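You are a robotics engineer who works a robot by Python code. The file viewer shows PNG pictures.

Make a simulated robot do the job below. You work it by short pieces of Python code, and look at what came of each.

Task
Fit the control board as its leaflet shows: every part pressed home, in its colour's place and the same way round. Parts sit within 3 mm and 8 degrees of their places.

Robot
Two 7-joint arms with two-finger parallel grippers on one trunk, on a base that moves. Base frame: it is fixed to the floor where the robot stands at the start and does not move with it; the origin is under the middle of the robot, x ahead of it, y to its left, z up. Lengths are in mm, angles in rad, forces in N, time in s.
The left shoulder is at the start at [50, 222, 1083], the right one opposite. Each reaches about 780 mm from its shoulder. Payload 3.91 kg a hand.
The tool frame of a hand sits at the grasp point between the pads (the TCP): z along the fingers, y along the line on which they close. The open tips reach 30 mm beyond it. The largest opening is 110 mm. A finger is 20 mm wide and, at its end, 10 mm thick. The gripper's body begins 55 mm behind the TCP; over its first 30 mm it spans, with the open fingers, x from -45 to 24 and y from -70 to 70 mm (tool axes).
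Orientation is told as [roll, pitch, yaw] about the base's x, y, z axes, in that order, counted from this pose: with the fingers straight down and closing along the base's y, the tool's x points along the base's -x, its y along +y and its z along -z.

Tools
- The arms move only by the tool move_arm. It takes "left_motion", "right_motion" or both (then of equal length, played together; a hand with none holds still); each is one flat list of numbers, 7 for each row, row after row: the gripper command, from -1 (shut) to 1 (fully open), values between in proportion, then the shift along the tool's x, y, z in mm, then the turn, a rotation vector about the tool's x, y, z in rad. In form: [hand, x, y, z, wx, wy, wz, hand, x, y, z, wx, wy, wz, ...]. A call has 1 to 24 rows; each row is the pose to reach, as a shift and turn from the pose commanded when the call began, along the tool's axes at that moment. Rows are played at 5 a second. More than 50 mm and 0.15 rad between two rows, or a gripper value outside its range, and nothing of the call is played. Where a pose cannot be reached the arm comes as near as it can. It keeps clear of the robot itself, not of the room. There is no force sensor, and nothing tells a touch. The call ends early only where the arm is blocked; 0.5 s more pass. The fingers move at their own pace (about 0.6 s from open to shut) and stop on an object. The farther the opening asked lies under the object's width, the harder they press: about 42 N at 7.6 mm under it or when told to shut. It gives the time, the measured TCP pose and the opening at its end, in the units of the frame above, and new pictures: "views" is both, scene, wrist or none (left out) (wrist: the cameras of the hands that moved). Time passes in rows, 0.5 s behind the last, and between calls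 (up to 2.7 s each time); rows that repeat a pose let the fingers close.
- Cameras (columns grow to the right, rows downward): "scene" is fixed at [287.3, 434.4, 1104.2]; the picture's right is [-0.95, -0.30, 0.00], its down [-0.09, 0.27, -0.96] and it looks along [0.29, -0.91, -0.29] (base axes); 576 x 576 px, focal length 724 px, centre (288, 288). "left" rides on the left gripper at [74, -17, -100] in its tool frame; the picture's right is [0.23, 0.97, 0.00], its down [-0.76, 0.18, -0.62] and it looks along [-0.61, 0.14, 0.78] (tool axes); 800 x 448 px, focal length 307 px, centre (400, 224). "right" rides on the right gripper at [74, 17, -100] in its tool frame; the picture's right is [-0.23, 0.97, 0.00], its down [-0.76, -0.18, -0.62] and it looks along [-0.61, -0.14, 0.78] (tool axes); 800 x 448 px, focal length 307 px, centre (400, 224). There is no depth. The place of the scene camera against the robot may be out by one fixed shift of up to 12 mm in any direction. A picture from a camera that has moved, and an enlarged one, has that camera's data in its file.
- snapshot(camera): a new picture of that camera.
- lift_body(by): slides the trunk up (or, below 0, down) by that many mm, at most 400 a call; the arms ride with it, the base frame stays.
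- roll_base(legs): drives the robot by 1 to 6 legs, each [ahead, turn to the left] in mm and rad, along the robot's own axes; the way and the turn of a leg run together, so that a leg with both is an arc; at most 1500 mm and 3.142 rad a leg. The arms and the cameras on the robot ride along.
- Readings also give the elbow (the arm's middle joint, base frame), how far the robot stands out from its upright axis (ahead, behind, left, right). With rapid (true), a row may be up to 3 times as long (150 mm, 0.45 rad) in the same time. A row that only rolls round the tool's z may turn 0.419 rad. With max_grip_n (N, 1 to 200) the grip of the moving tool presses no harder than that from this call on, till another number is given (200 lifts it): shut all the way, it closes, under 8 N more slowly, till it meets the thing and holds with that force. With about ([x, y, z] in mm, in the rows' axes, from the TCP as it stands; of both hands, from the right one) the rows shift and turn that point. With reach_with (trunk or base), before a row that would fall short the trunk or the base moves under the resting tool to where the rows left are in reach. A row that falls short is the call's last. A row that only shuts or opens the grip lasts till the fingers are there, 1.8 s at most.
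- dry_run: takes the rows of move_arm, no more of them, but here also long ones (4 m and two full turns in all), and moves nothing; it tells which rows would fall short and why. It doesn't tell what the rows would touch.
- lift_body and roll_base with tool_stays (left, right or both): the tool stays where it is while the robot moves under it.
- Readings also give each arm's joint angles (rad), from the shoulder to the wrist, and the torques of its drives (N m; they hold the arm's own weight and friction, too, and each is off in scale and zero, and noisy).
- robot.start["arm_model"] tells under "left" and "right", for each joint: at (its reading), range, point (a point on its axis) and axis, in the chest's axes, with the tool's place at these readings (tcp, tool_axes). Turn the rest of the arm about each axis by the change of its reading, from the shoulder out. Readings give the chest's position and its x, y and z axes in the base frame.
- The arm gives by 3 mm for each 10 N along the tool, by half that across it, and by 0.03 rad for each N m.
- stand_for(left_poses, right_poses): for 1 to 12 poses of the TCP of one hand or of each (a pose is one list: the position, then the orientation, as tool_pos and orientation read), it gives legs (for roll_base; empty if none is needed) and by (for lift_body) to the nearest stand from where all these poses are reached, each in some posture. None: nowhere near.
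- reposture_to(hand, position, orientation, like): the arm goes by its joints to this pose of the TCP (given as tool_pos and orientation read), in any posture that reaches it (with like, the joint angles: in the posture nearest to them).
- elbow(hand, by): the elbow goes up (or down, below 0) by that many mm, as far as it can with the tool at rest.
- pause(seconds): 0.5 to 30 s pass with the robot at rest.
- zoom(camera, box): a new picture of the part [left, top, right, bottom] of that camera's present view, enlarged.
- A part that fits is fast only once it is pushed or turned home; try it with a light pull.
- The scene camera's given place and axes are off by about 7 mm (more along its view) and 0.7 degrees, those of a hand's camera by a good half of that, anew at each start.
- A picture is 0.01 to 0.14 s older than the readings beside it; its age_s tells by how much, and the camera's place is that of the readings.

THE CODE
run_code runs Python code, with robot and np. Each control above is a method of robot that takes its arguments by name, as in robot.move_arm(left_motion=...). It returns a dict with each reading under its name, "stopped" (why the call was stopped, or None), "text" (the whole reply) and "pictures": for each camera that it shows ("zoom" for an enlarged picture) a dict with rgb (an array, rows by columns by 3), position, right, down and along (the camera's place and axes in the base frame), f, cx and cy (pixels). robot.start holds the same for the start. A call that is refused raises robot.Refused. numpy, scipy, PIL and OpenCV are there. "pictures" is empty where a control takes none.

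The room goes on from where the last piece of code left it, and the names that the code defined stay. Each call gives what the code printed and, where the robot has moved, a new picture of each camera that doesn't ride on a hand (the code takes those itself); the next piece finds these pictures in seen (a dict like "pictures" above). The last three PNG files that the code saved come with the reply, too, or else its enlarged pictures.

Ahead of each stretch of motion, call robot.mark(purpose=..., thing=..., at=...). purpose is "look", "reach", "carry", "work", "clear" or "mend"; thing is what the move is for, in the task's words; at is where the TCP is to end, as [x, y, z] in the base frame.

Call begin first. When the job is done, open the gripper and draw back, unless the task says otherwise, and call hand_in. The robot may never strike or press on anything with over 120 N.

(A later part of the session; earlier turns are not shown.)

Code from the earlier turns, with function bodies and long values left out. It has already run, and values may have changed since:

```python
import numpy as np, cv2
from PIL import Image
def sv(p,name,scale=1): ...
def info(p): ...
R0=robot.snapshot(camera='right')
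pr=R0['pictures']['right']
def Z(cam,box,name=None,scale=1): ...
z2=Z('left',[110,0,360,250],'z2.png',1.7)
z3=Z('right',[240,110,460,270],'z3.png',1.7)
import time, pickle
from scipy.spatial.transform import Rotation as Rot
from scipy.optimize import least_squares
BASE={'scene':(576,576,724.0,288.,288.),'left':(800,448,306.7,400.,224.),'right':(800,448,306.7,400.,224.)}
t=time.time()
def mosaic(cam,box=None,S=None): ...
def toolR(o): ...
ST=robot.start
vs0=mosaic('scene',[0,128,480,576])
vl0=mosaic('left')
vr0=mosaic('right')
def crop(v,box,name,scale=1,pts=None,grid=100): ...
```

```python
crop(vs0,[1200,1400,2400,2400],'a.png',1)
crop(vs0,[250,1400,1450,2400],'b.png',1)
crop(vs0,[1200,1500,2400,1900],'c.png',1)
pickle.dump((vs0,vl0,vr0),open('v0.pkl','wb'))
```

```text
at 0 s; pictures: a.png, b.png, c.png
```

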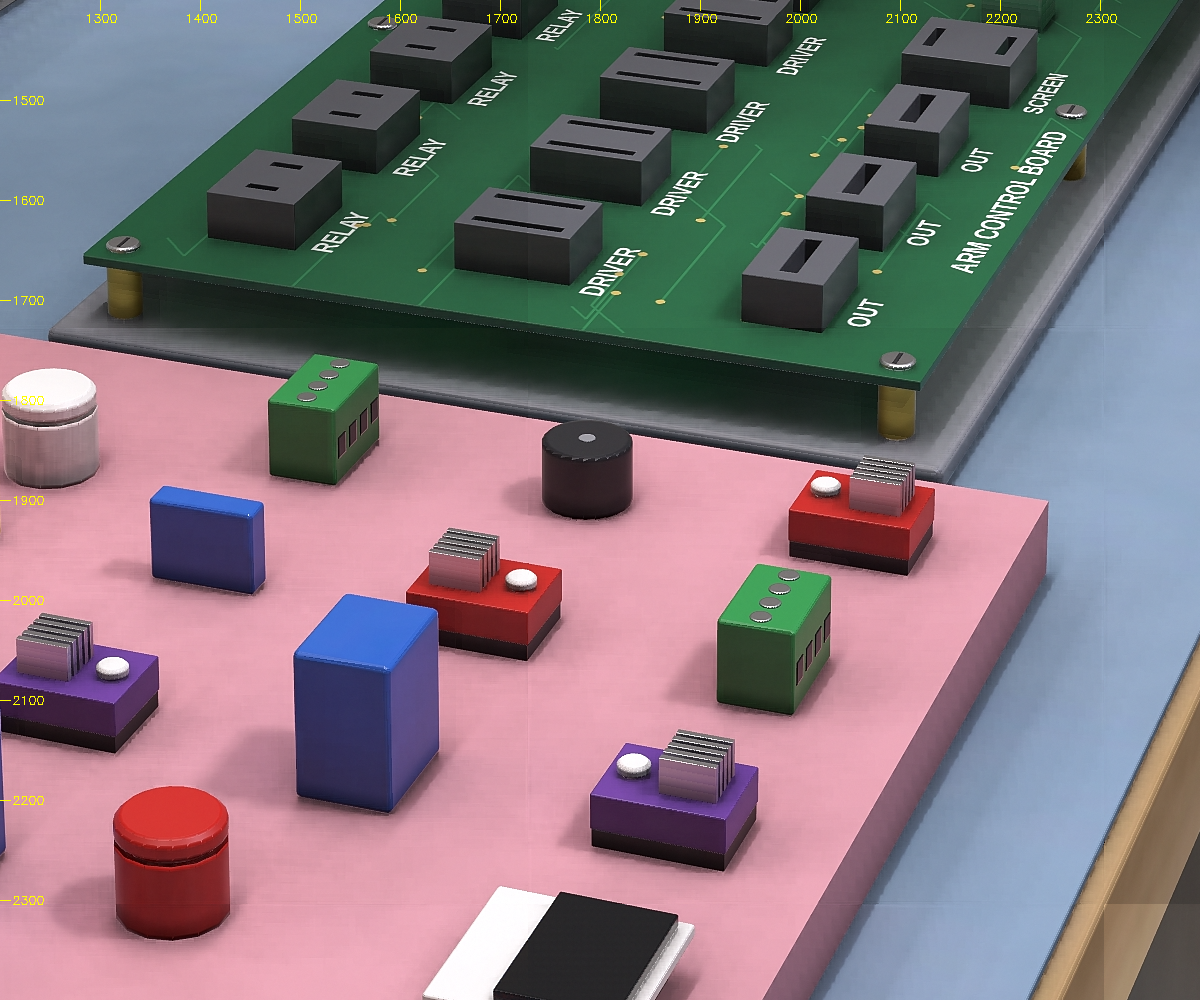

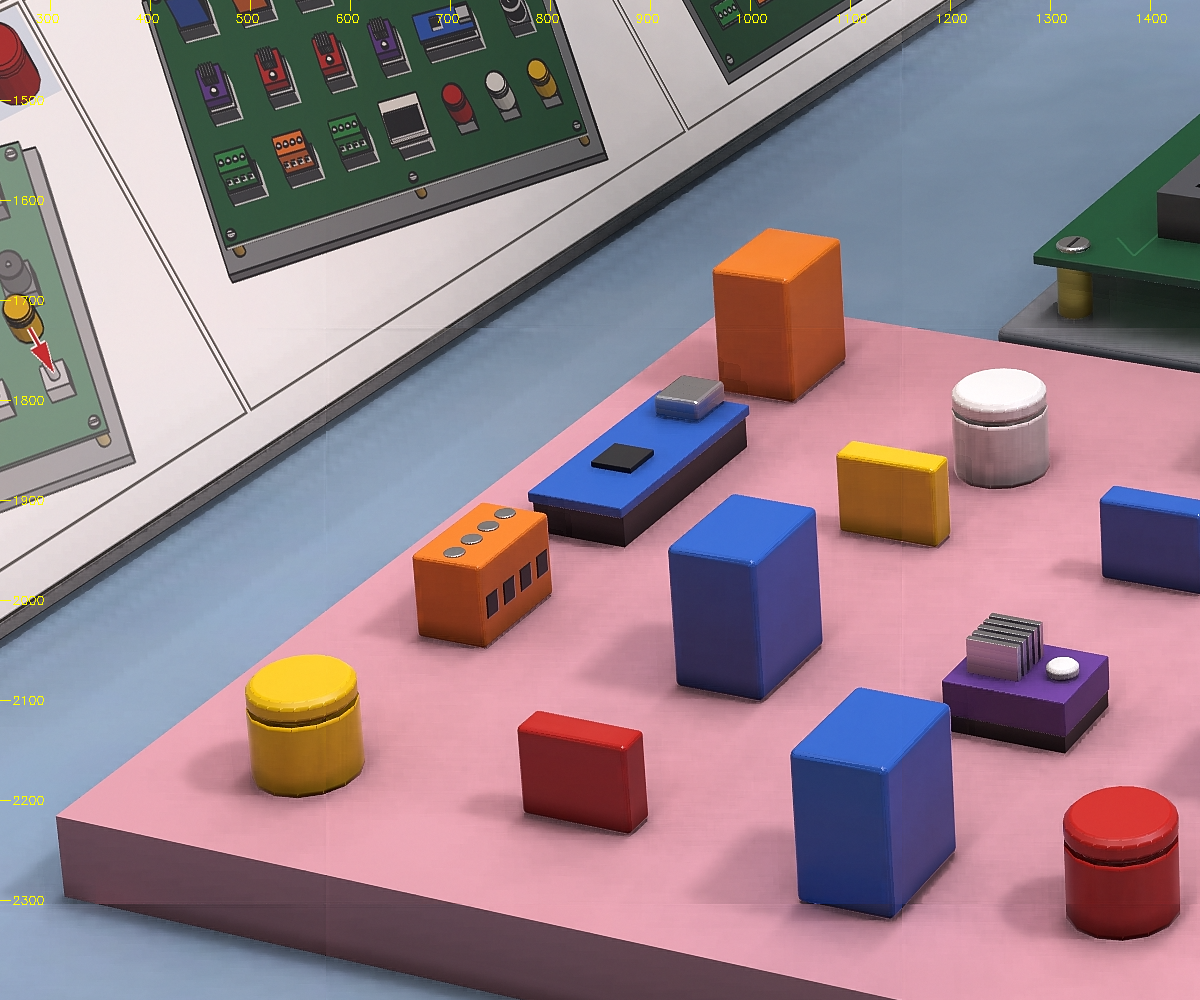

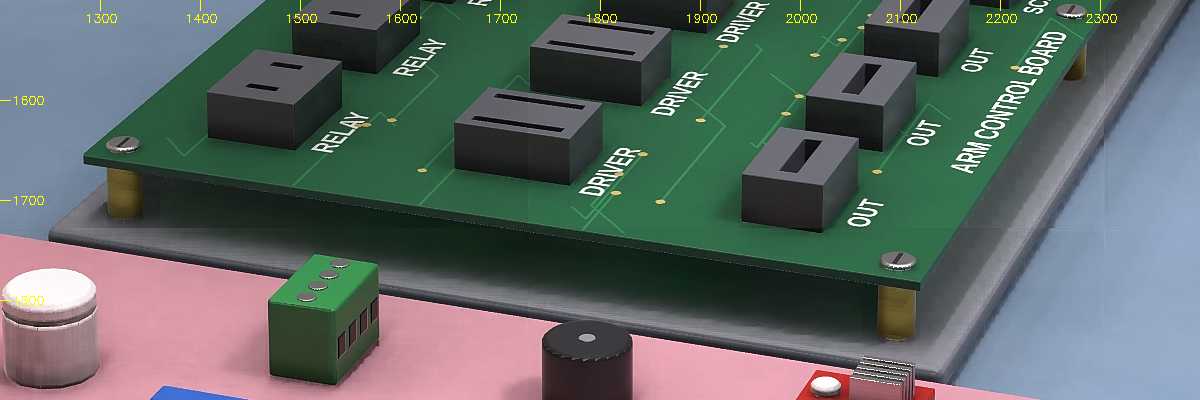

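```python
def camR(v): 
    M=np.array([v['right'],v['down'],v['along']],float); U,_,Vt=np.linalg.svd(M); return U@Vt
def proj(v,P):
    R=v.get('Rc'); R=camR(v) if R is None else R
    c=v.get('C',v['position'])
    q=(np.asarray(P,float)-c)@R.T
    return np.stack([v['f']*q[...,0]/q[...,2]+v['cx'],v['f']*q[...,1]/q[...,2]+v['cy']],-1)
def ray(v,uv):
    R=v.get('Rc'); R=camR(v) if R is None else R
    uv=np.asarray(uv,float)
    d=np.stack([(uv[...,0]-v['cx'])/v['f'],(uv[...,1]-v['cy'])/v['f'],np.ones(uv.shape[:-1])],-1)@R
    return np.asarray(v.get('C',v['position']),float),d
def onz(v,uv,z):
    c,d=ray(v,uv); return c+d*((z-c[2])/d[...,2])[...,None]
def tri(obs):
    A=np.zeros((3,3));b=np.zeros(3)
    for v,uv in obs:
        c,d=ray(v,uv); d=d/np.linalg.norm(d); M=np.eye(3)-np.outer(d,d); A+=M;b+=M@c
    return np.linalg.solve(A,b)
OB={
'sNL':((2098,1759),(336,147),(1795,583)),'sFL':((1323,1643),(506,718),(1835,937)),
'sNM':((2271,1510),None,(1363,648)),'sFM':((1582,1422),None,(1471,980)),'sNR':((2404,1318),None,(1004,709)),
'mNR':((2247,1901),(476,7),(1885,449)),'mNL':((1872,2557),(1390,289),(2517,328)),'mFL':((307,2216),(1270,990),None),
'buz':((1787,1838),(641,397),(1933,664)),'pR1':((2025,1884),(611,212),(1931,544)),'pR2':((1721,1978),(850,426),None),'pP1':((1833,2163),(1052,339),(2249,490)),
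'tg1a':((1988,1975),(793,243),(2069,507)),'tg1d':((1960,2017),(860,262),(2118,498)),
'tg2a':((1539,1763),(639,572),(1916,791)),'tg2d':((1506,1796),(698,586),(1957,785)),
'toa':((755,1912),(1016,916),(2166,955)),'tod':((704,1952),(1062,926),(2205,950)),
'd1':((1860,1701),(352,352),(1728,716)),'d2':((1622,1670),(415,530),(1746,823)),'d3':((2077,1671),(166,165),(1637,642)),'d4':((1900,1620),(175,326),(1621,746)),'d5':((2336,1352),None,(1089,719)),'d6':((2319,1373),None,(1130,714))}
V0=[vs0,vl0,vr0]
names=list(OB)
for v in V0: v.pop('C',None); v.pop('Rc',None)
P0=np.array([tri([(v,uv) for v,uv in zip(V0,OB[n]) if uv]) for n in names])
groups=[['sNL','sFL','sNM','sFM','sNR'],['mNR','mNL','mFL'],['pR1','pR2','pP1'],['tg1a','tg1d','tg2a','tg2d','toa','tod'],['d1','d2','d3','d4','d5','d6']]
def setc(x):
    for i,v in enumerate(V0):
        v['C']=v['position']+x[6*i:6*i+3]; v['Rc']=camR(v)@Rot.from_rotvec(x[6*i+3:6*i+6]).as_matrix()
def res(x):
    setc(x); P=x[18:].reshape(-1,3); r=[]
    for n,p in zip(names,P):
        for v,uv in zip(V0,OB[n]):
            if uv: r+=list(proj(v,p)-np.array(uv)-0.5)
    for g in groups:
        z=np.array([P[names.index(n),2] for n in g]); r+=list((z-z.mean())/0.1)
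    r+=list(x[0:3]/8)+list(x[3:6]/0.01)
    for i in (1,2): r+=list(x[6*i:6*i+3]/2.5)+list(x[6*i+3:6*i+6]/0.005)
    return np.array(r)
s=least_squares(res,np.r_[np.zeros(18),P0.ravel()]); setc(s.x)
print(np.round(s.x[:18].reshape(3,6),4)); print(np.sqrt(np.mean(s.fun**2)),np.abs(s.fun).max())
PT={n:p for n,p in zip(names,s.x[18:].reshape(-1,3))}
for n in names: print(n,PT[n].round(1),P0[names.index(n)].round(1))
```

```text
[[-2.13120e+00 -2.74636e+01  8.48150e+00  4.90000e-03  1.10000e-03
   1.25000e-02]
 [-1.35880e+00  3.64450e+00 -1.83780e+00 -1.80000e-03 -3.60000e-03
   5.10000e-03]
 [ 1.56690e+00 -9.61300e-01  1.01170e+00 -3.48000e-02 -2.30000e-02
  -5.40000e-03]]
4.2777129215963745 23.81964599002731
sNL [ 425.  -277.5  798.2] [ 441.4 -289.2  776.2]
sFL [ 572.8 -284.6  798.3] [ 597.9 -295.2  778.3]
sNM [ 418.  -411.3  797.4] [ 442.1 -440.4  759.5]
sFM [ 566.7 -417.9  797.5] [ 605.2 -449.   760.6]
sNR [ 409.9 -536.3  797.7] [ 436.1 -583.5  757.5]
mNR [ 392.6 -245.   790.3] [ 406.6 -254.6  768.6]
mNL [405.1 -52.4 789.3] [419.8 -55.6 757.3]
mFL [642.1 -66.4 789.5] [686.  -77.2 748.2]
buz [ 467.9 -229.4  798. ] [ 488.1 -243.3  770.4]
pR1 [ 426.5 -226.7  796.9] [ 443.4 -240.6  769.1]
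pR2 [ 464.3 -180.4  797.1] [ 490.2 -207.6  753.3]
pP1 [ 432.2 -130.5  797.1] [ 448.9 -137.8  768.5]
tg1a [ 422.7 -185.5  801.3] [ 439.  -196.6  773.4]
tg1d [ 423.5 -171.1  801.3] [ 439.7 -181.2  773.4]
tg2a [ 514.9 -239.   801.4] [ 539.3 -253.8  773.6]
tg2d [ 515.8 -224.7  801.4] [ 540.1 -238.4  773.6]
toa [ 615.3 -149.   801.5] [ 647.6 -156.6  773.7]
tod [ 616.1 -134.4  801.5] [ 648.3 -140.8  773.9]
d1 [ 474.1 -298.7  793. ] [ 495.8 -318.4  764.5]
d2 [ 520.  -299.7  793. ] [ 545.8 -319.7  764.3]
d3 [ 439.3 -323.5  793. ] [ 458.3 -345.1  764.7]
d4 [ 476.8 -337.5  793. ] [ 499.2 -360.4  764.6]
d5 [ 422.1 -514.8  793.3] [ 447.7 -554.2  757.1]
d6 [ 423.5 -500.3  793.2] [ 449.1 -537.7  757.3]
at 0 s; pictures: none, as the robot has not moved
```

```python
for n in names:
    print(n,[ (proj(v,PT[n])-np.array(uv)).round(0).tolist() if uv else None for v,uv in zip(V0,OB[n])])
```

```text
sNL [[2.0, -3.0], [12.0, 2.0], [-17.0, -5.0]]
sFL [[2.0, 1.0], [16.0, 1.0], [-23.0, -3.0]]
sNM [[3.0, -9.0], None, [7.0, 1.0]]
sFM [[4.0, -6.0], None, [8.0, 5.0]]
sNR [[1.0, -4.0], None, [2.0, -0.0]]
mNR [[2.0, 1.0], [13.0, 2.0], [-20.0, -3.0]]
mNL [[3.0, -4.0], [4.0, 1.0], [4.0, 4.0]]
mFL [[1.0, -3.0], [5.0, 1.0], None]
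buz [[-1.0, 3.0], [-4.0, 0.0], [4.0, 1.0]]
pR1 [[0.0, 2.0], [-4.0, 1.0], [6.0, 1.0]]
pR2 [[0.0, 2.0], [-1.0, 0.0], None]
pP1 [[1.0, 2.0], [-1.0, 0.0], [2.0, 2.0]]
tg1a [[0.0, 2.0], [-4.0, 1.0], [6.0, 1.0]]
tg1d [[1.0, 1.0], [-3.0, 1.0], [5.0, 2.0]]
tg2a [[-0.0, 2.0], [-3.0, 0.0], [5.0, 1.0]]
tg2d [[-0.0, 2.0], [-3.0, 0.0], [4.0, 0.0]]
toa [[-0.0, 2.0], [-1.0, -0.0], [-0.0, -1.0]]
tod [[-1.0, 2.0], [-0.0, -1.0], [-1.0, -1.0]]
d1 [[-1.0, 3.0], [-4.0, -0.0], [7.0, 1.0]]
d2 [[-1.0, 2.0], [-3.0, -1.0], [5.0, 2.0]]
d3 [[-1.0, 3.0], [-5.0, 0.0], [7.0, 1.0]]
d4 [[-1.0, 3.0], [-4.0, -0.0], [6.0, 1.0]]
d5 [[-0.0, 5.0], None, [-2.0, 1.0]]
d6 [[-0.0, 4.0], None, [-2.0, 1.0]]
at 0 s; pictures: none, as the robot has not moved
```

```python
OB['sNL']=((2098,1759),(336,147),(1745,583)); OB['sFL']=((1323,1643),(506,718),(1785,937)); OB['mNR']=((2247,1901),(476,7),(1835,449))
s=least_squares(res,np.r_[np.zeros(18),P0.ravel()]); setc(s.x)
print(np.round(s.x[:18].reshape(3,6),4)); print(np.sqrt(np.mean(s.fun**2)),np.abs(s.fun).max())
PT={n:p for n,p in zip(names,s.x[18:].reshape(-1,3))}
for n in names: print(n,PT[n].round(1),[ (proj(v,PT[n])-np.array(uv)-.5).round(0).tolist() if uv else None for v,uv in zip(V0,OB[n])])
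```

```text
[[-6.78310e+00 -7.27860e+00  1.17208e+01  5.00000e-04  3.50000e-03
   2.60000e-03]
 [ 1.48840e+00  1.23320e+00 -2.30330e+00 -1.00000e-03 -9.00000e-04
  -2.40000e-03]
 [-8.26100e-01 -5.22300e-01  1.15860e+00 -3.60000e-03 -9.20000e-03
   2.30000e-03]]
0.3711887967091494 1.840838982042036
sNL [ 437.8 -299.4  777.1] [[-0.0, 0.0], [-1.0, -0.0], [1.0, -0.0]]
sFL [ 596.5 -308.3  777.1] [[0.0, -0.0], [0.0, 0.0], [-0.0, -0.0]]
sNM [ 430.6 -434.1  777.1] [[-0.0, 0.0], None, [-0.0, -0.0]]
sFM [ 589.3 -442.9  777.1] [[-0.0, -0.0], None, [0.0, -0.0]]
sNR [ 423.4 -569.2  777.1] [[-0.0, -0.0], None, [-0.0, -0.0]]
mNR [ 402.7 -263.9  770.1] [[0.0, 0.0], [-0.0, -0.0], [0.0, 1.0]]
mNL [413.8 -57.6 770.1] [[-1.0, -0.0], [-1.0, -1.0], [1.0, -1.0]]
mFL [666.2 -71.2 770.1] [[-0.0, 0.0], [-0.0, 0.0], None]
buz [ 480.3 -240.6  782.1] [[0.0, -0.0], [0.0, 0.0], [-0.0, -0.0]]
pR1 [ 436.7 -238.1  780.6] [[0.0, 0.0], [0.0, 0.0], [-1.0, -0.0]]
pR2 [ 476.5 -190.   780.6] [[0.0, -1.0], [0.0, 0.0], None]
pP1 [ 442.2 -137.6  780.6] [[0.0, 0.0], [0.0, 0.0], [-0.0, 0.0]]
tg1a [ 432.5 -194.9  785.3] [[0.0, -0.0], [-0.0, 0.0], [0.0, 0.0]]
tg1d [ 433.2 -179.9  785.3] [[1.0, -0.0], [1.0, 1.0], [-0.0, 0.0]]
tg2a [ 530.2 -250.7  785.3] [[0.0, 0.0], [-0.0, 0.0], [0.0, -0.0]]
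tg2d [ 531.  -235.7  785.3] [[0.0, 0.0], [-0.0, 0.0], [0.0, -0.0]]
toa [ 636.  -156.   785.3] [[0.0, 0.0], [-0.0, 0.0], [0.0, 0.0]]
tod [ 636.8 -140.6  785.3] [[-0.0, 0.0], [0.0, -0.0], [-1.0, -0.0]]
d1 [ 487.7 -313.8  776.3] [[-0.0, 0.0], [-0.0, -0.0], [0.0, 0.0]]
d2 [ 536.3 -314.9  776.3] [[-0.0, -1.0], [0.0, -0.0], [0.0, 0.0]]
d3 [ 451.1 -340.1  776.3] [[-0.0, 0.0], [0.0, -0.0], [-0.0, 0.0]]
d4 [ 490.9 -354.8  776.3] [[-0.0, -0.0], [0.0, -0.0], [-0.0, -0.0]]
d5 [ 435.  -541.8  776.3] [[0.0, 0.0], None, [0.0, 1.0]]
d6 [ 436.4 -526.1  776.3] [[0.0, -0.0], None, [0.0, 0.0]]
at 0 s; pictures: none, as the robot has not moved
```

```python
def T3(s=None,l=None,r=None):
    obs=[(v,np.array(uv)+.5) for v,uv in zip(V0,(s,l,r)) if uv]
    P=tri(obs); return P.round(1),[round(float(np.linalg.norm(proj(v,P)-uv)),1) for v,uv in obs]
print('out1',T3((2024,1685),(289,222)),T3((1941,1676),(312,293)),T3((2058,1637),(171,192)),T3((1978,1628),(196,263)))
print('drv1',T3((1771,1637),(343,432)),T3((1655,1624),(370,521)),T3((1802,1601),(258,413)))
print('rel1',T3((1495,1603),(420,631)),T3((1408,1592),(435,686)),T3((1541,1560),(322,609)))
print('shaft',T3((2219,1332),None,(1233,761)))
def ortho(v,z,x0,x1,y0,y1,res=0.25,T=None):
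    # image: up = +x, left = +y
    xs=np.arange(x1,x0,-res)-res/2; ys=np.arange(y1,y0,-res)-res/2
    X,Y=np.meshgrid(xs,ys,indexing='ij'); P=np.stack([X,Y,np.full_like(X,z)],-1)
    if T is not None: P=P@T[:3,:3].T+T[:3,3]
    uv=(proj(v,P)-0.5).astype(np.float32)
    return cv2.remap(v['rgb'],uv[...,0],uv[...,1],cv2.INTER_CUBIC)
def Tz(x,y,z,yaw):
    T=np.eye(4); T[:3,:3]=Rot.from_euler('z',yaw).as_matrix(); T[:3,3]=[x,y,z]; return T
d=PT['sNL']-PT['sNR']; yawB=np.arctan2(-d[0],d[1]); print(np.degrees(yawB))
cB=PT['sNM']/2+PT['sFM']/2
TB=Tz(cB[0],cB[1],776.3,yawB)
def gridimg(im,x0,x1,y0,y1,res,step=10):
    im=im.copy()
    for x in np.arange(np.ceil(x0/step)*step,x1,step):
        r=int((x1-x)/res); cv2.line(im,(0,r),(8,r),(255,255,0),1); cv2.putText(im,str(int(x)),(10,r+4),0,0.35,(255,255,0),1)
    for y in np.arange(np.ceil(y0/step)*step,y1,step):
        c=int((y1-y)/res); cv2.line(im,(c,0),(c,8),(255,255,0),1); cv2.putText(im,str(int(y)),(c-10,20),0,0.35,(255,255,0),1)
    return im
for v,n in ((vr0,'a.png'),(vs0,'b.png')):
    Image.fromarray(gridimg(ortho(v,10,-90,90,-150,150,0.2,TB),-90,90,-150,150,0.2)).save(n)
```

```text
out1 (array([ 454.2, -308.3,  786.3]), [0.2, 0.2]) (array([ 470.7, -310.3,  785.1]), [0.3, 0.3]) (array([ 453.3, -331.9,  786.6]), [0.6, 0.5]) (array([ 469.6, -334.4,  785.3]), [0.6, 0.5])
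drv1 (array([ 505.4, -314.4,  787. ]), [1.7, 1.4]) (array([ 530.5, -317.8,  785.5]), [0.8, 0.6]) (array([ 504.9, -333.7,  786.9]), [1.3, 1.1])
rel1 (array([ 562.4, -314.6,  787.2]), [0.3, 0.2]) (array([ 582. , -317.7,  786. ]), [0.4, 0.3]) (array([ 561.8, -339.8,  786.6]), [0.4, 0.3])
shaft (array([ 452.9, -487.7,  797.3]), [0.6, 0.4])
-3.0549500761185997
at 0 s; pictures: a.png, b.png
```

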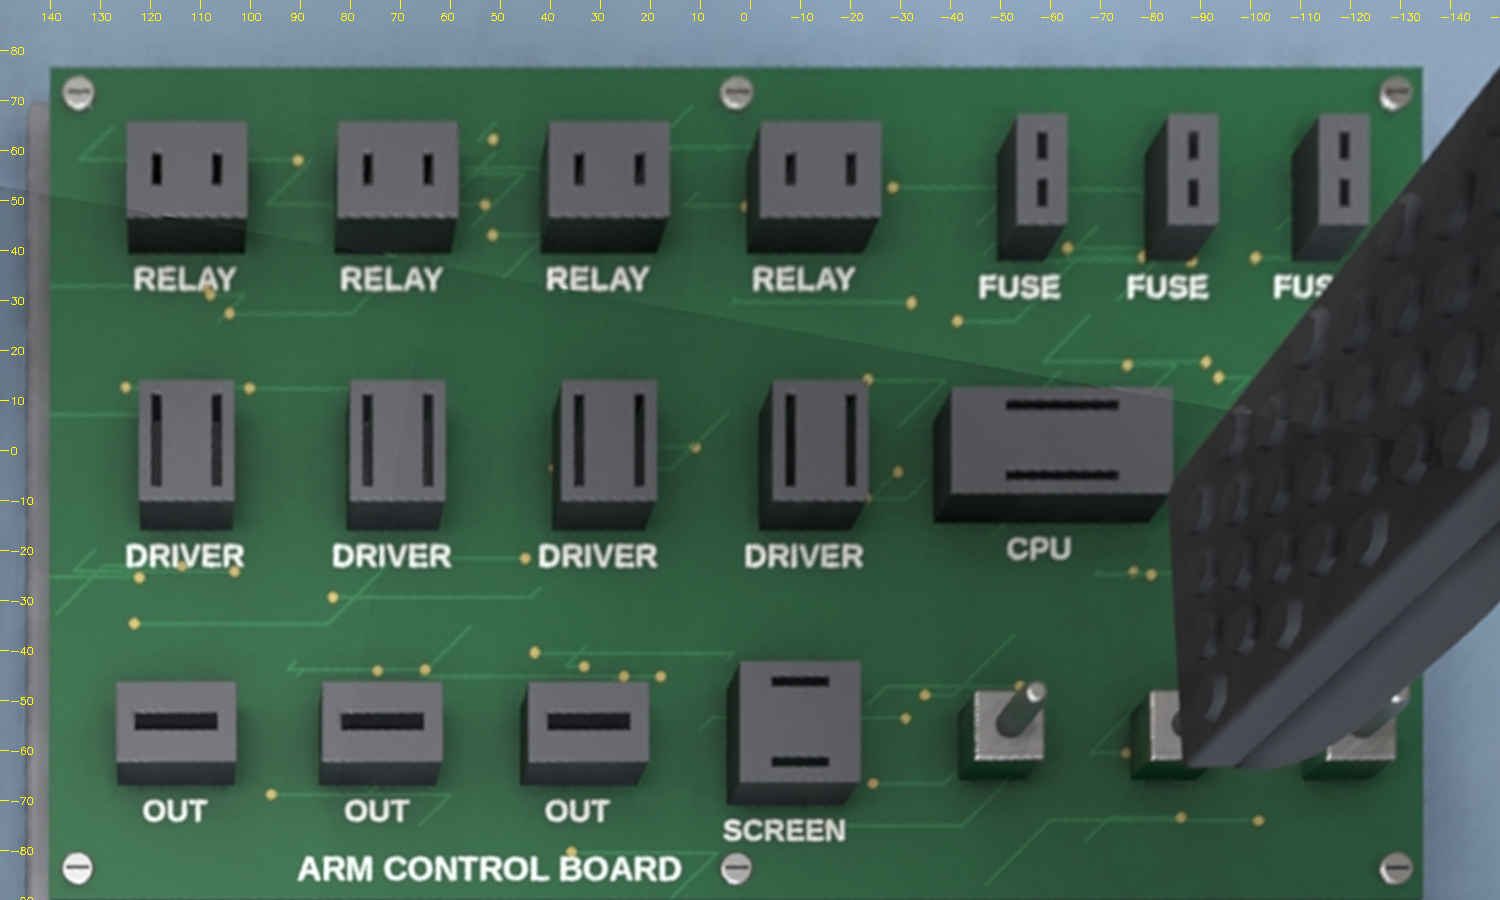

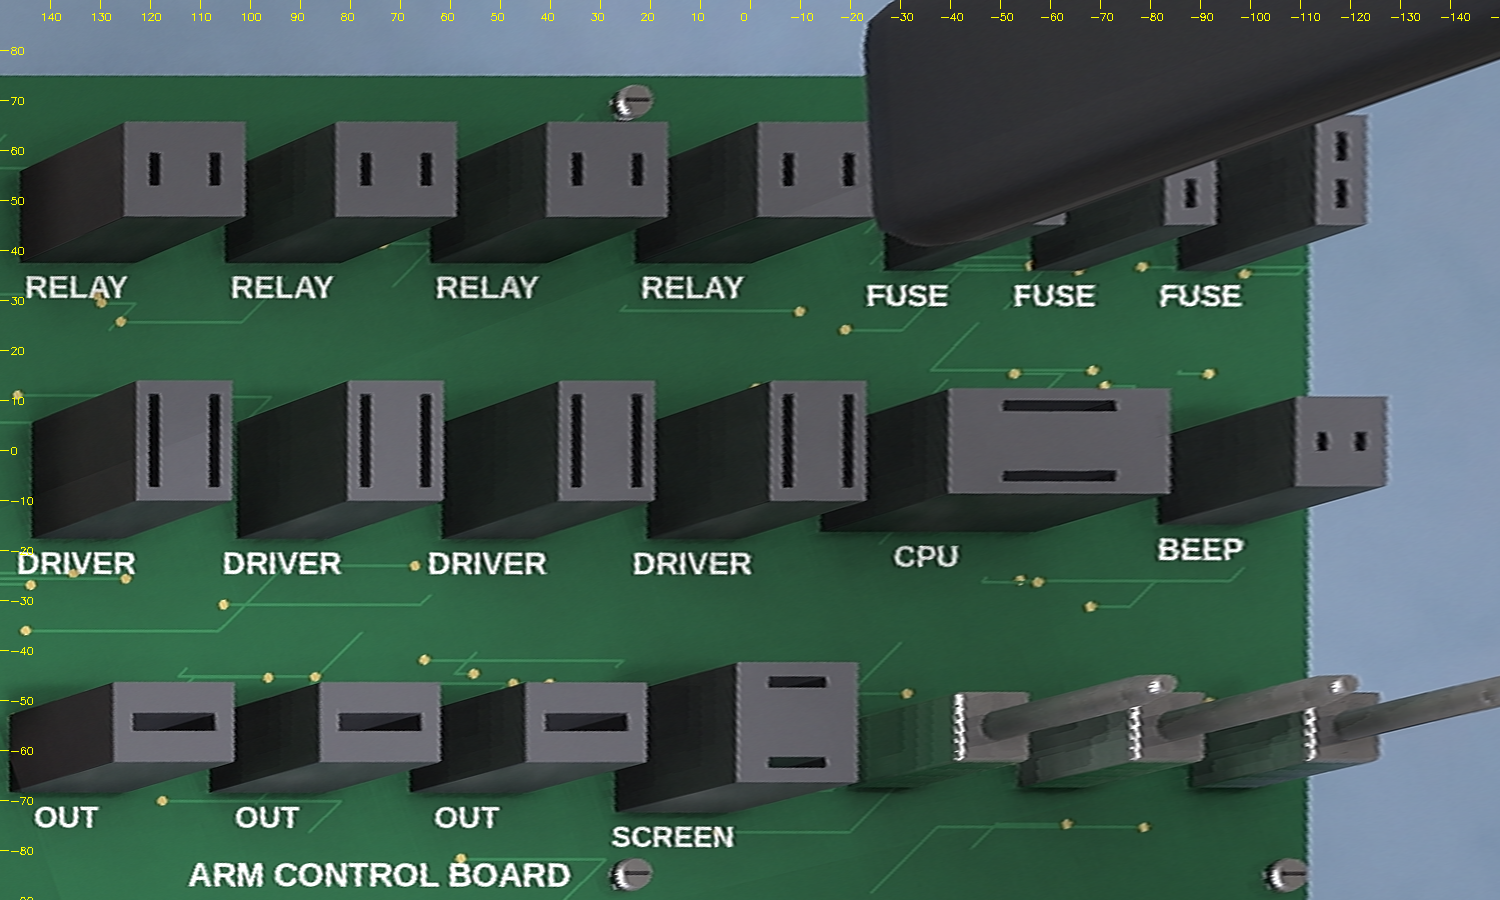

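```python
d=PT['mFL']-PT['mNL']; yawM=np.arctan2(d[1],d[0]); print(np.degrees(yawM))
cM=(PT['mFL']+PT['mNR'])/2
TM=Tz(cM[0],cM[1],770.1,yawM); print(TM)
for v,n,z in ((vr0,'a.png',12),(vs0,'b.png',0),(vl0,'c.png',12)):
    Image.fromarray(gridimg(ortho(v,z,-130,130,-110,110,0.2,TM),-130,130,-110,110,0.2)).save(n)
```

```text
-3.0955364920034625
[[ 9.98540880e-01  5.40010239e-02  0.00000000e+00  5.34458406e+02]
 [-5.40010239e-02  9.98540880e-01 -0.00000000e+00 -1.67556354e+02]
 [-0.00000000e+00  0.00000000e+00  1.00000000e+00  7.70100000e+02]
 [ 0.00000000e+00  0.00000000e+00  0.00000000e+00  1.00000000e+00]]
at 0 s; pictures: a.png, b.png, c.png
```

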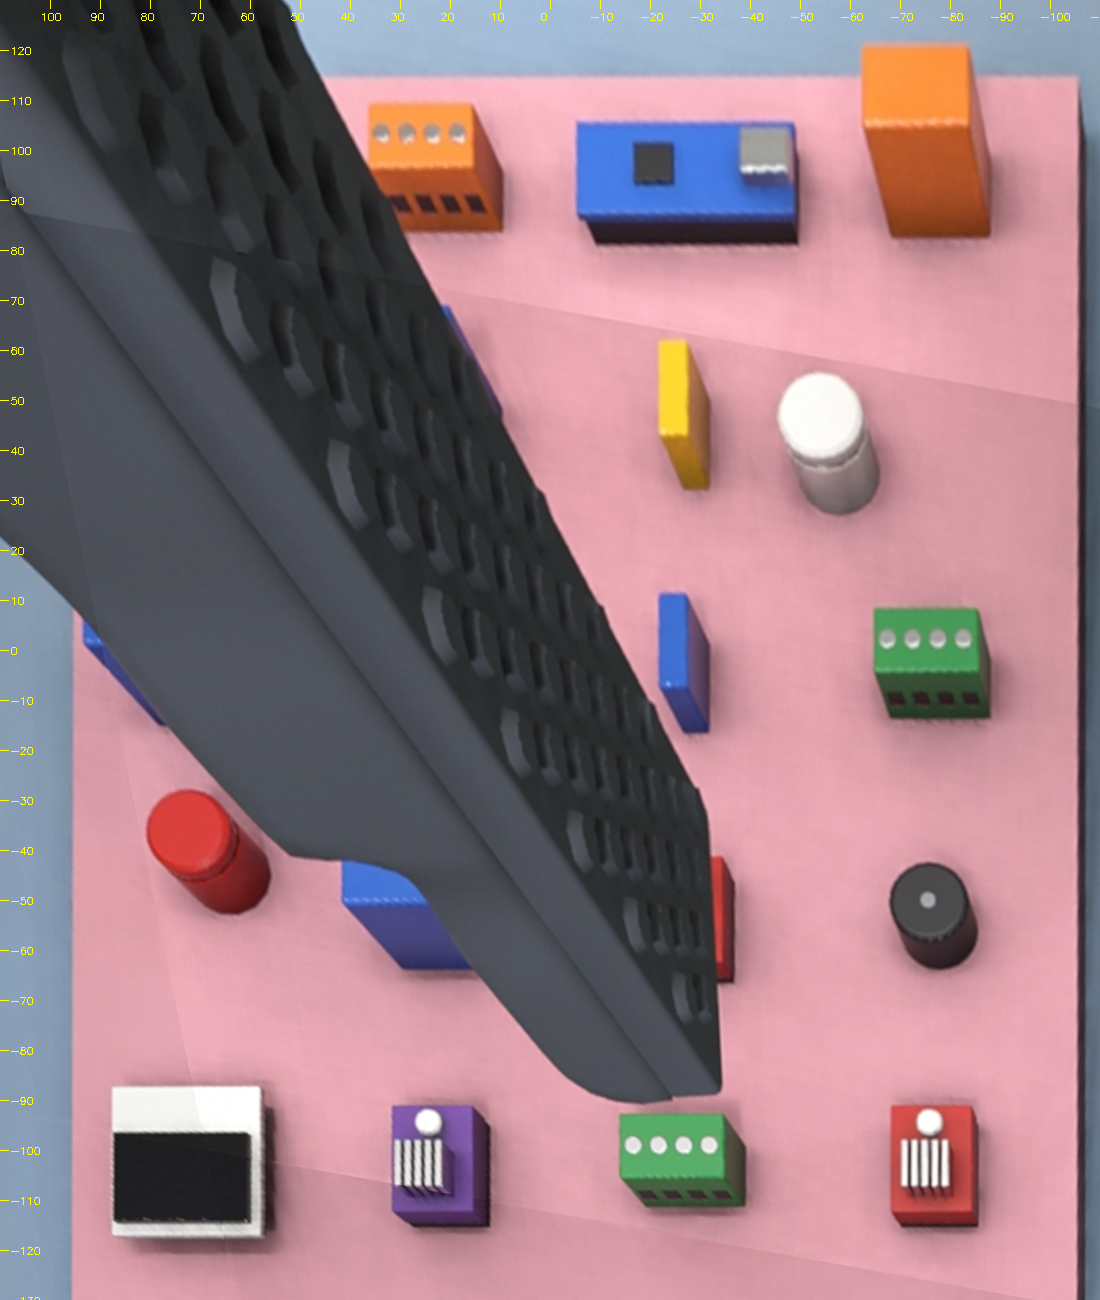

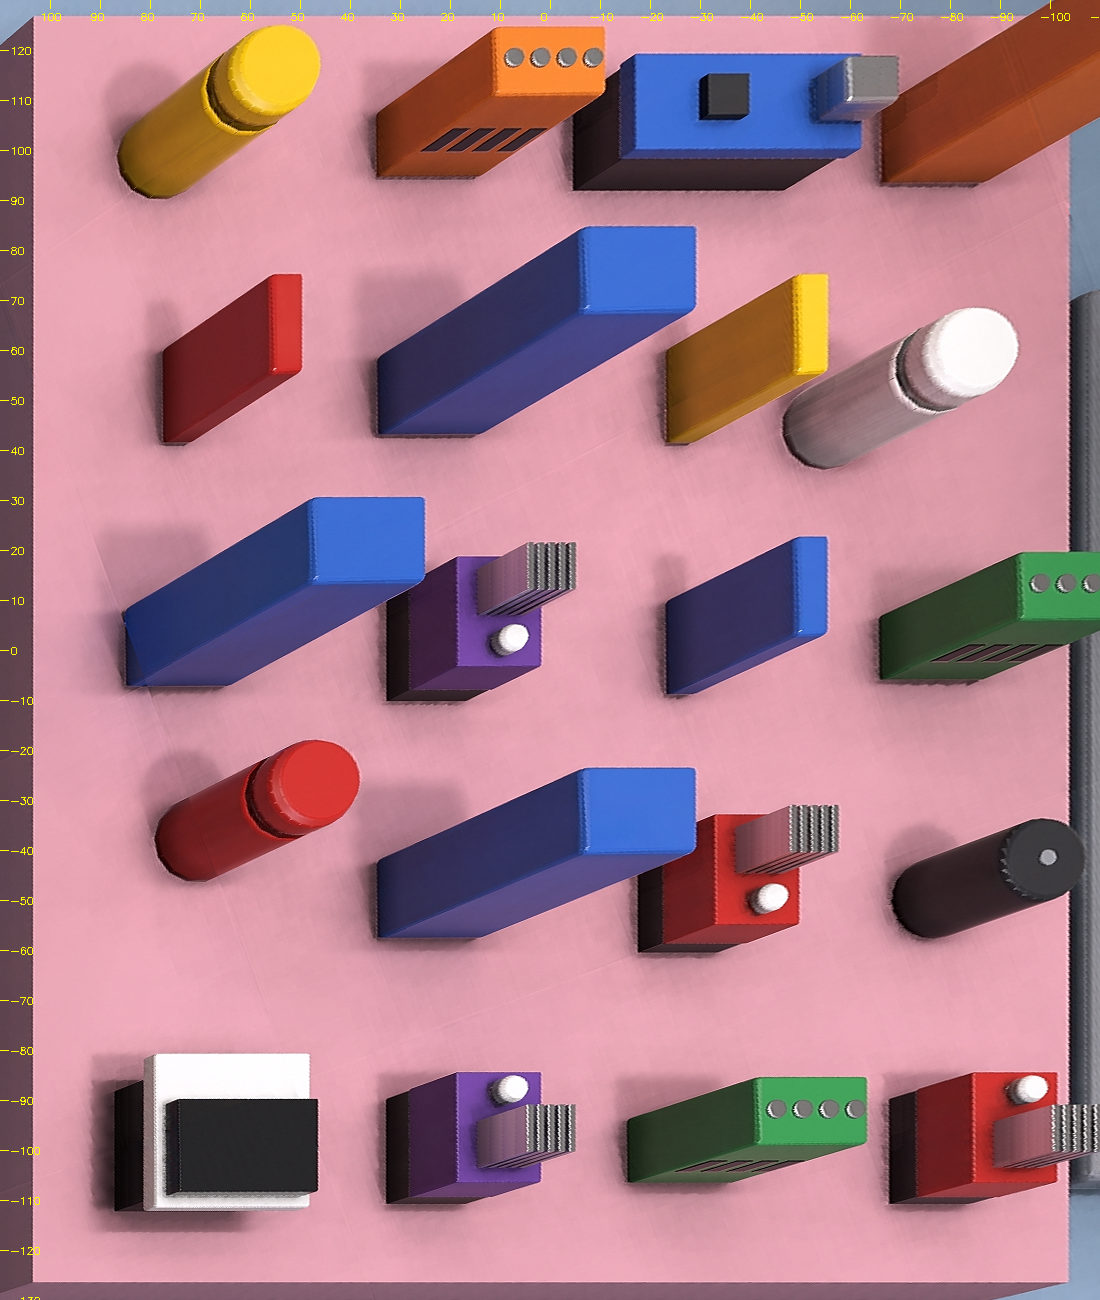

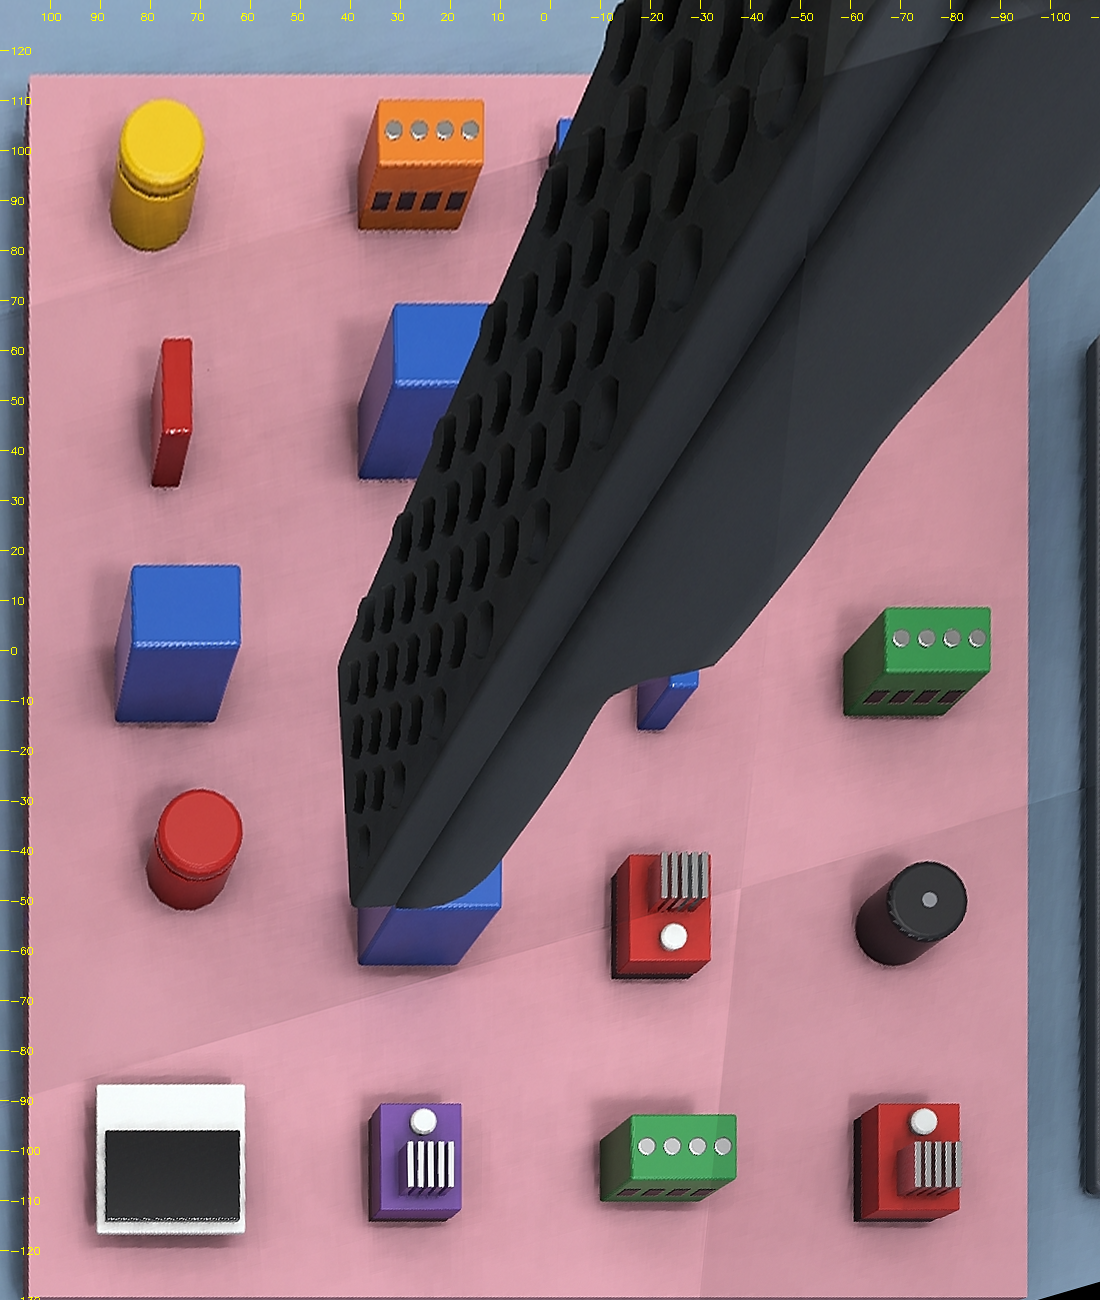

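```python
def W(T,x,y,z=0): return (T@np.array([x,y,z,1.]))[:3]
poses=[list(W(TM,100,78,33))+[0,0,-0.054],list(W(TM,100,-75,33))+[0,0,-0.054],list(W(TM,-100,75,33))+[0,0,-0.054],list(W(TB,56,-119,42))+[0,0,-0.054],list(W(TB,56,-119,90))+[0,0,-0.054],list(W(TB,-54,-121,42))+[0,0,-0.054],list(W(TM,-100,-75,33))+[0,0,3.08],list(W(TM,-100,25,33))+[0,0,3.08]]
poses=[[float(a) for a in p] for p in poses]
r=robot.stand_for(right_poses=poses); print(r['text'])
print(np.round(poses,1))
# leaflet corners
print(onz(vs0,np.array([1292.,1333]),762), onz(vs0,np.array([1285.,1355]),755))
print(onz(vs0,np.array([99.,(260+858/979*220-96)*6]),755))
print('table edge',onz(vr0,np.array([[1000.,490],[2100,292]]),755))
sv(vl0,'b.png',0.45); sv(vr0,'c.png',0.45)
```

```text
legs: [[0.0, -0.464], [167.7, 0.0], [0.0, 0.464]]
by: 0.0
[[ 6.385e+02 -9.510e+01  8.031e+02  0.000e+00  0.000e+00 -1.000e-01]
 [ 6.303e+02 -2.478e+02  8.031e+02  0.000e+00  0.000e+00 -1.000e-01]
 [ 4.387e+02 -8.730e+01  8.031e+02  0.000e+00  0.000e+00 -1.000e-01]
 [ 5.595e+02 -5.603e+02  8.183e+02  0.000e+00  0.000e+00 -1.000e-01]
 [ 5.595e+02 -5.603e+02  8.663e+02  0.000e+00  0.000e+00 -1.000e-01]
 [ 4.496e+02 -5.564e+02  8.183e+02  0.000e+00  0.000e+00 -1.000e-01]
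 [ 4.306e+02 -2.370e+02  8.031e+02  0.000e+00  0.000e+00  3.100e+00]
 [ 4.360e+02 -1.372e+02  8.031e+02  0.000e+00  0.000e+00  3.100e+00]]
[ 693.99554795 -521.53597782  762.        ] [ 697.2079389  -524.06054305  755.        ]
[ 730.51218523 -103.55075076  755.        ]
table edge [[ 355.74337227 -541.09710238  755.        ]
 [ 378.45986123 -176.83477524  755.        ]]
at 0 s; pictures: scene, b.png, c.png
```

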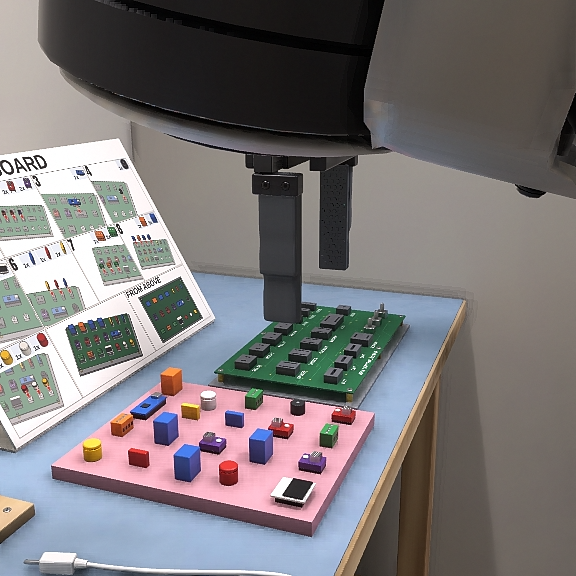

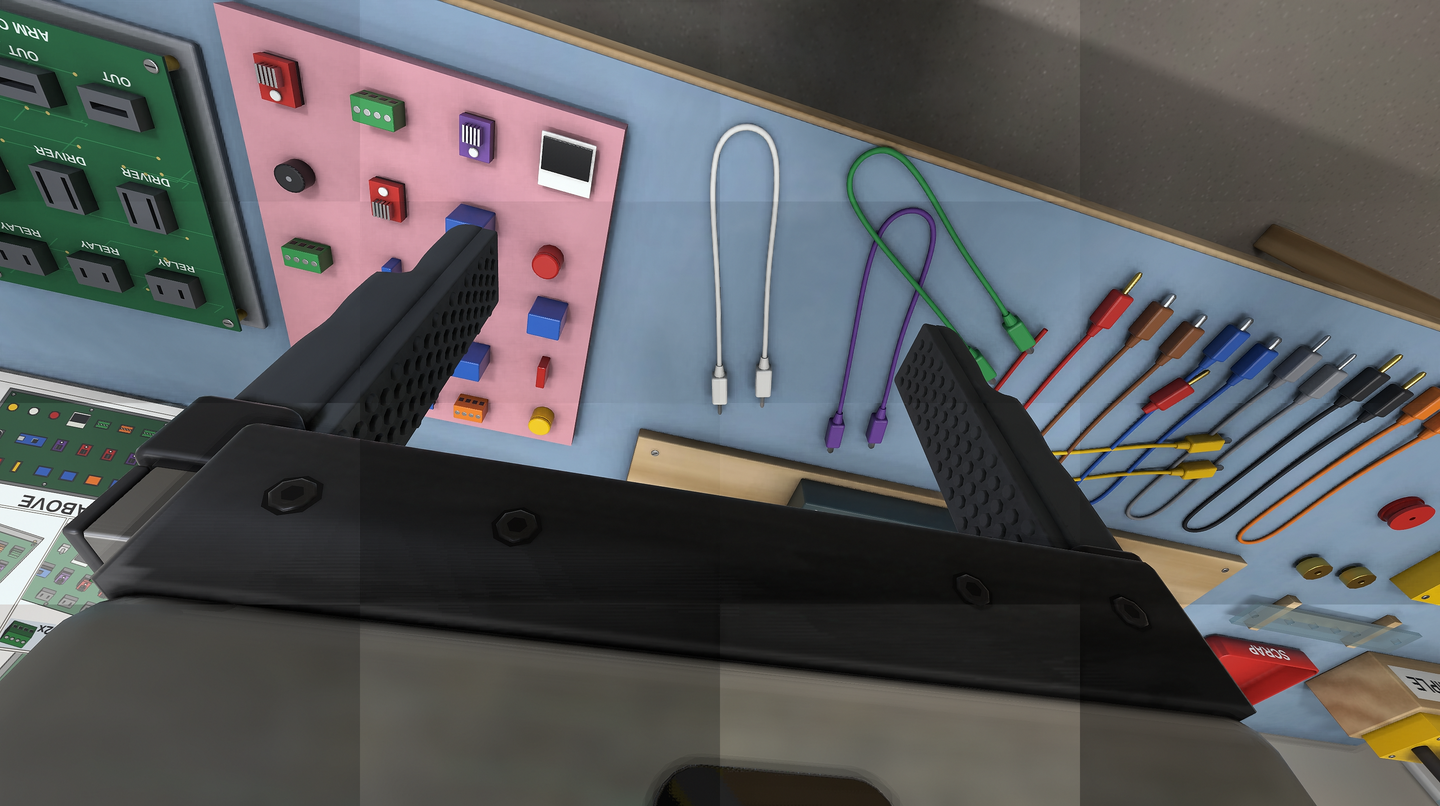

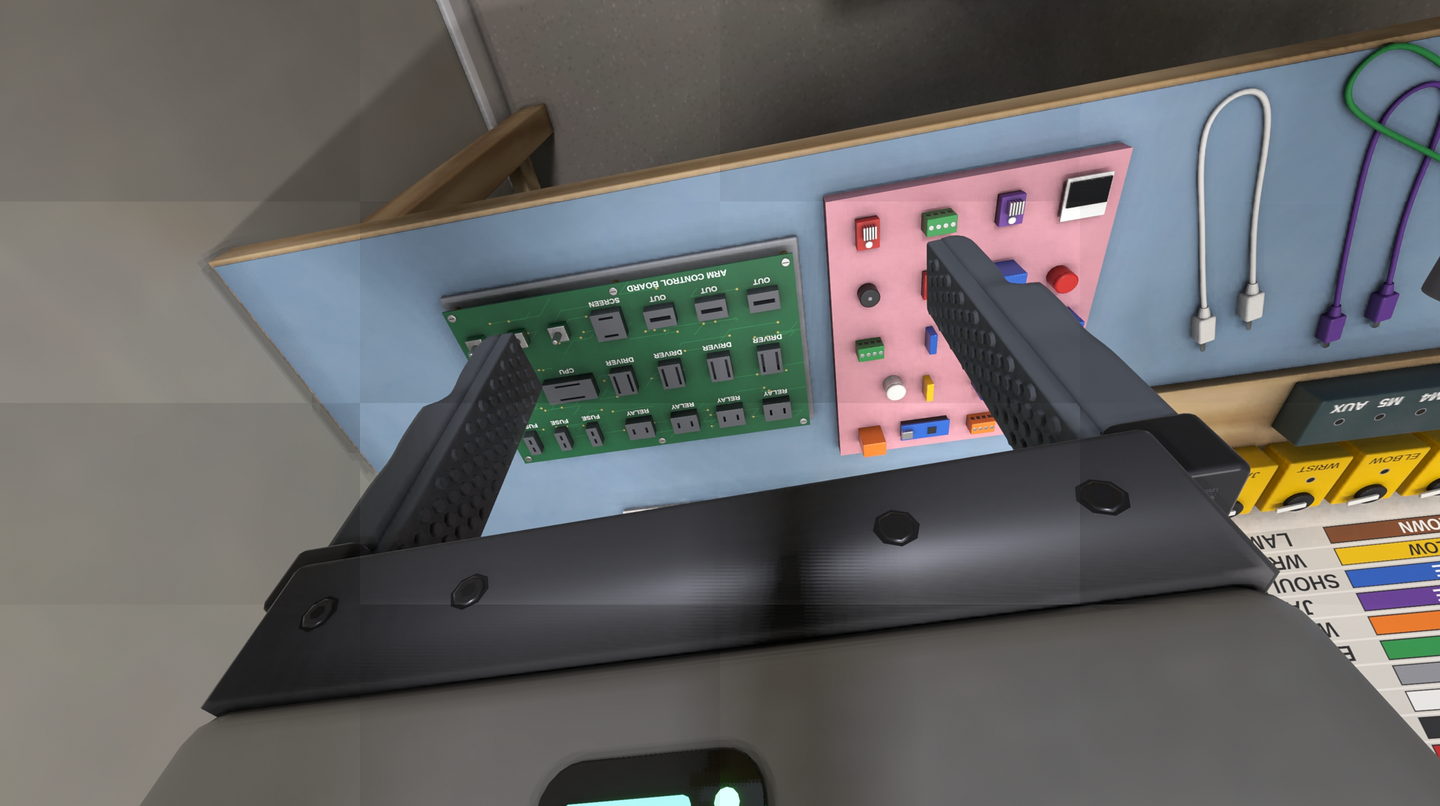

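```python
AM=robot.start['arm_model']
def fk(h,q,pts=False):
    m=AM[h]; T=np.eye(4); out=[]
    for a,p,ax,qi in zip(m['at'],m['point'],m['axis'],q):
        p=np.array(p); ax=np.array(ax)/np.linalg.norm(ax)
        out.append(T[:3,:3]@p+T[:3,3])
        R=Rot.from_rotvec(ax*(qi-a)).as_matrix(); M=np.eye(4); M[:3,:3]=R; M[:3,3]=p-R@p; T=T@M
    pos=T[:3,:3]@np.array(m['tcp'])+T[:3,3]; R=T[:3,:3]@np.array(m['tool_axes']).T
    return (pos,R,np.array(out)) if pts else (pos,R)
def ik(h,pos,R,q0,chest,w=0.3):
    rg=np.array(AM[h]['range'])
    def f(q):
        p,Rr=fk(h,q); return np.r_[p+chest-pos,200*Rot.from_matrix(Rr@R.T).as_rotvec(),w*(q-q0)]
    s=least_squares(f,np.clip(q0,rg[:,0]+.03,rg[:,1]-.03),bounds=(rg[:,0]+.02,rg[:,1]-.02))
    return s.x,np.linalg.norm(s.fun[:6])
q0=np.array(AM['right']['at'])
for dx,dy in ((0,0),(80,0),(110,0),(150,-75)):
    print(dx,dy)
    for p in poses:
        qq=q0.copy(); 
        if p[5]>2: qq[6]+=3.1
        q,e=ik('right',np.array(p[:3]),toolR(p[3:]),qq,np.array([dx,dy,1082.6])); print('  ',q.round(2),round(e,1),(fk('right',q,1)[2][3]+[dx,dy,1082.6]).round(0))
for p in poses: print(np.round(p,0),robot.stand_for(right_poses=[p])['text'].replace('\n',' '))
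```

```text
0 0
   [-1.13  2.55  0.77  1.6  -1.22  0.65 -2.31] 160.0 [ 286. -378. 1178.]
   [-1.13  2.55  0.59  1.39 -1.02  0.73 -2.64] 97.7 [ 286. -380. 1175.]
   [-1.13  2.55  0.8   1.96 -1.41  0.79 -1.9 ] 69.9 [ 286. -377. 1178.]
   [-1.13  2.29  0.38  1.09 -1.06  0.85 -2.98] 76.0 [ 241. -441. 1152.]
   [-1.13  2.25  0.57  1.03 -1.17  1.04 -2.98] 69.1 [ 234. -447. 1150.]
   [-1.13  1.96  0.66  1.29 -1.38  1.1  -2.98] 33.7 [ 168. -493. 1121.]
   [-1.08  2.52  0.55  1.82 -1.26  0.82  0.92] 0.0 [ 276. -388. 1185.]
   [-1.13  2.55  0.75  1.91 -1.38  0.83  1.17] 39.5 [ 286. -378. 1177.]
80 0
   [-1.13  2.55  0.78  1.72 -1.27  0.71 -2.18] 115.9 [ 366. -378. 1178.]
   [-1.13  2.55  0.59  1.49 -1.07  0.8  -2.54] 46.6 [ 366. -380. 1175.]
   [-1.13  2.55  0.81  2.16 -1.54  0.82 -1.67] 50.3 [ 366. -377. 1178.]
   [-1.13  2.06  0.58  1.22 -1.29  1.03 -2.98] 43.7 [ 273. -479. 1131.]
   [-1.13  2.    0.79  1.21 -1.39  1.23 -2.98] 41.3 [ 260. -487. 1128.]
   [-0.91  1.67  0.6   1.53 -1.57  1.25 -2.98] 22.0 [ 171. -517. 1094.]
   [-1.01  2.35  0.53  2.15 -1.55  0.85  1.21] 0.0 [ 323. -427. 1182.]
   [-1.13  2.55  0.75  2.14 -1.54  0.86  1.44] 17.9 [ 366. -378. 1177.]
110 0
   [-1.13  2.55  0.78  1.77 -1.3   0.73 -2.13] 101.2 [ 396. -378. 1178.]
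   [-1.13  2.55  0.59  1.54 -1.09  0.83 -2.49] 28.9 [ 396. -380. 1175.]
   [-1.13  2.55  0.81  2.24 -1.59  0.83 -1.57] 46.3 [ 396. -377. 1178.]
   [-1.13  1.95  0.66  1.29 -1.38  1.1  -2.98] 35.4 [ 278. -494. 1120.]
   [-1.13  1.9   0.87  1.29 -1.46  1.3  -2.98] 34.4 [ 265. -499. 1117.]
   [ 0.13  1.66 -0.46  1.63 -1.57  1.23 -2.98] 20.7 [ 176. -519. 1101.]
   [-1.01  2.28  0.53  2.26 -1.66  0.89  1.3 ] 0.0 [ 339. -442. 1175.]
   [-1.13  2.55  0.74  2.23 -1.61  0.87  1.56] 13.6 [ 396. -378. 1177.]
150 -75
   [-1.13  2.55  0.86  1.92 -1.39  0.7  -1.93] 129.3 [ 436. -452. 1179.]
   [-1.13  2.55  0.7   1.76 -1.27  0.82 -2.18] 38.7 [ 436. -454. 1176.]
   [-1.13  2.55  0.89  2.36 -1.63  0.76 -1.42] 96.2 [ 436. -451. 1179.]
   [-0.87  1.98  0.35  1.52 -1.24  1.04 -2.98] 0.0 [ 307. -568. 1148.]
   [-0.7   1.96  0.31  1.55 -1.24  1.18 -2.98] 0.0 [ 291. -570. 1161.]
   [-0.7   1.27  0.64  1.93 -1.82  1.57 -2.92] 0.0 [ 162. -585. 1012.]
   [-1.13  2.51  0.69  2.38 -1.76  0.9   1.72] 0.0 [ 431. -462. 1174.]
   [-1.13  2.55  0.84  2.36 -1.66  0.81  1.73] 61.2 [ 436. -452. 1179.]
[639. -95. 803.   0.   0.  -0.] legs: [[150.0, 0.0]] by: 0.0
[ 630. -248.  803.    0.    0.   -0.] legs: [[150.0, 0.0]] by: 0.0
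[439. -87. 803.   0.   0.  -0.] legs: [] by: 100.0
[ 560. -560.  818.    0.    0.   -0.] legs: [[0.0, -0.464], [167.7, 0.0], [0.0, 0.464]] by: 0.0
[ 560. -560.  866.    0.    0.   -0.] legs: [[0.0, -0.464], [167.7, 0.0], [0.0, 0.464]] by: 0.0
[ 450. -556.  818.    0.    0.   -0.] legs: [[75.0, 0.0]] by: 0.0
[ 431. -237.  803.    0.    0.    3.] legs: [] by: 0.0
[ 436. -137.  803.    0.    0.    3.] legs: [] by: 0.0
at 0 s; pictures: scene
```

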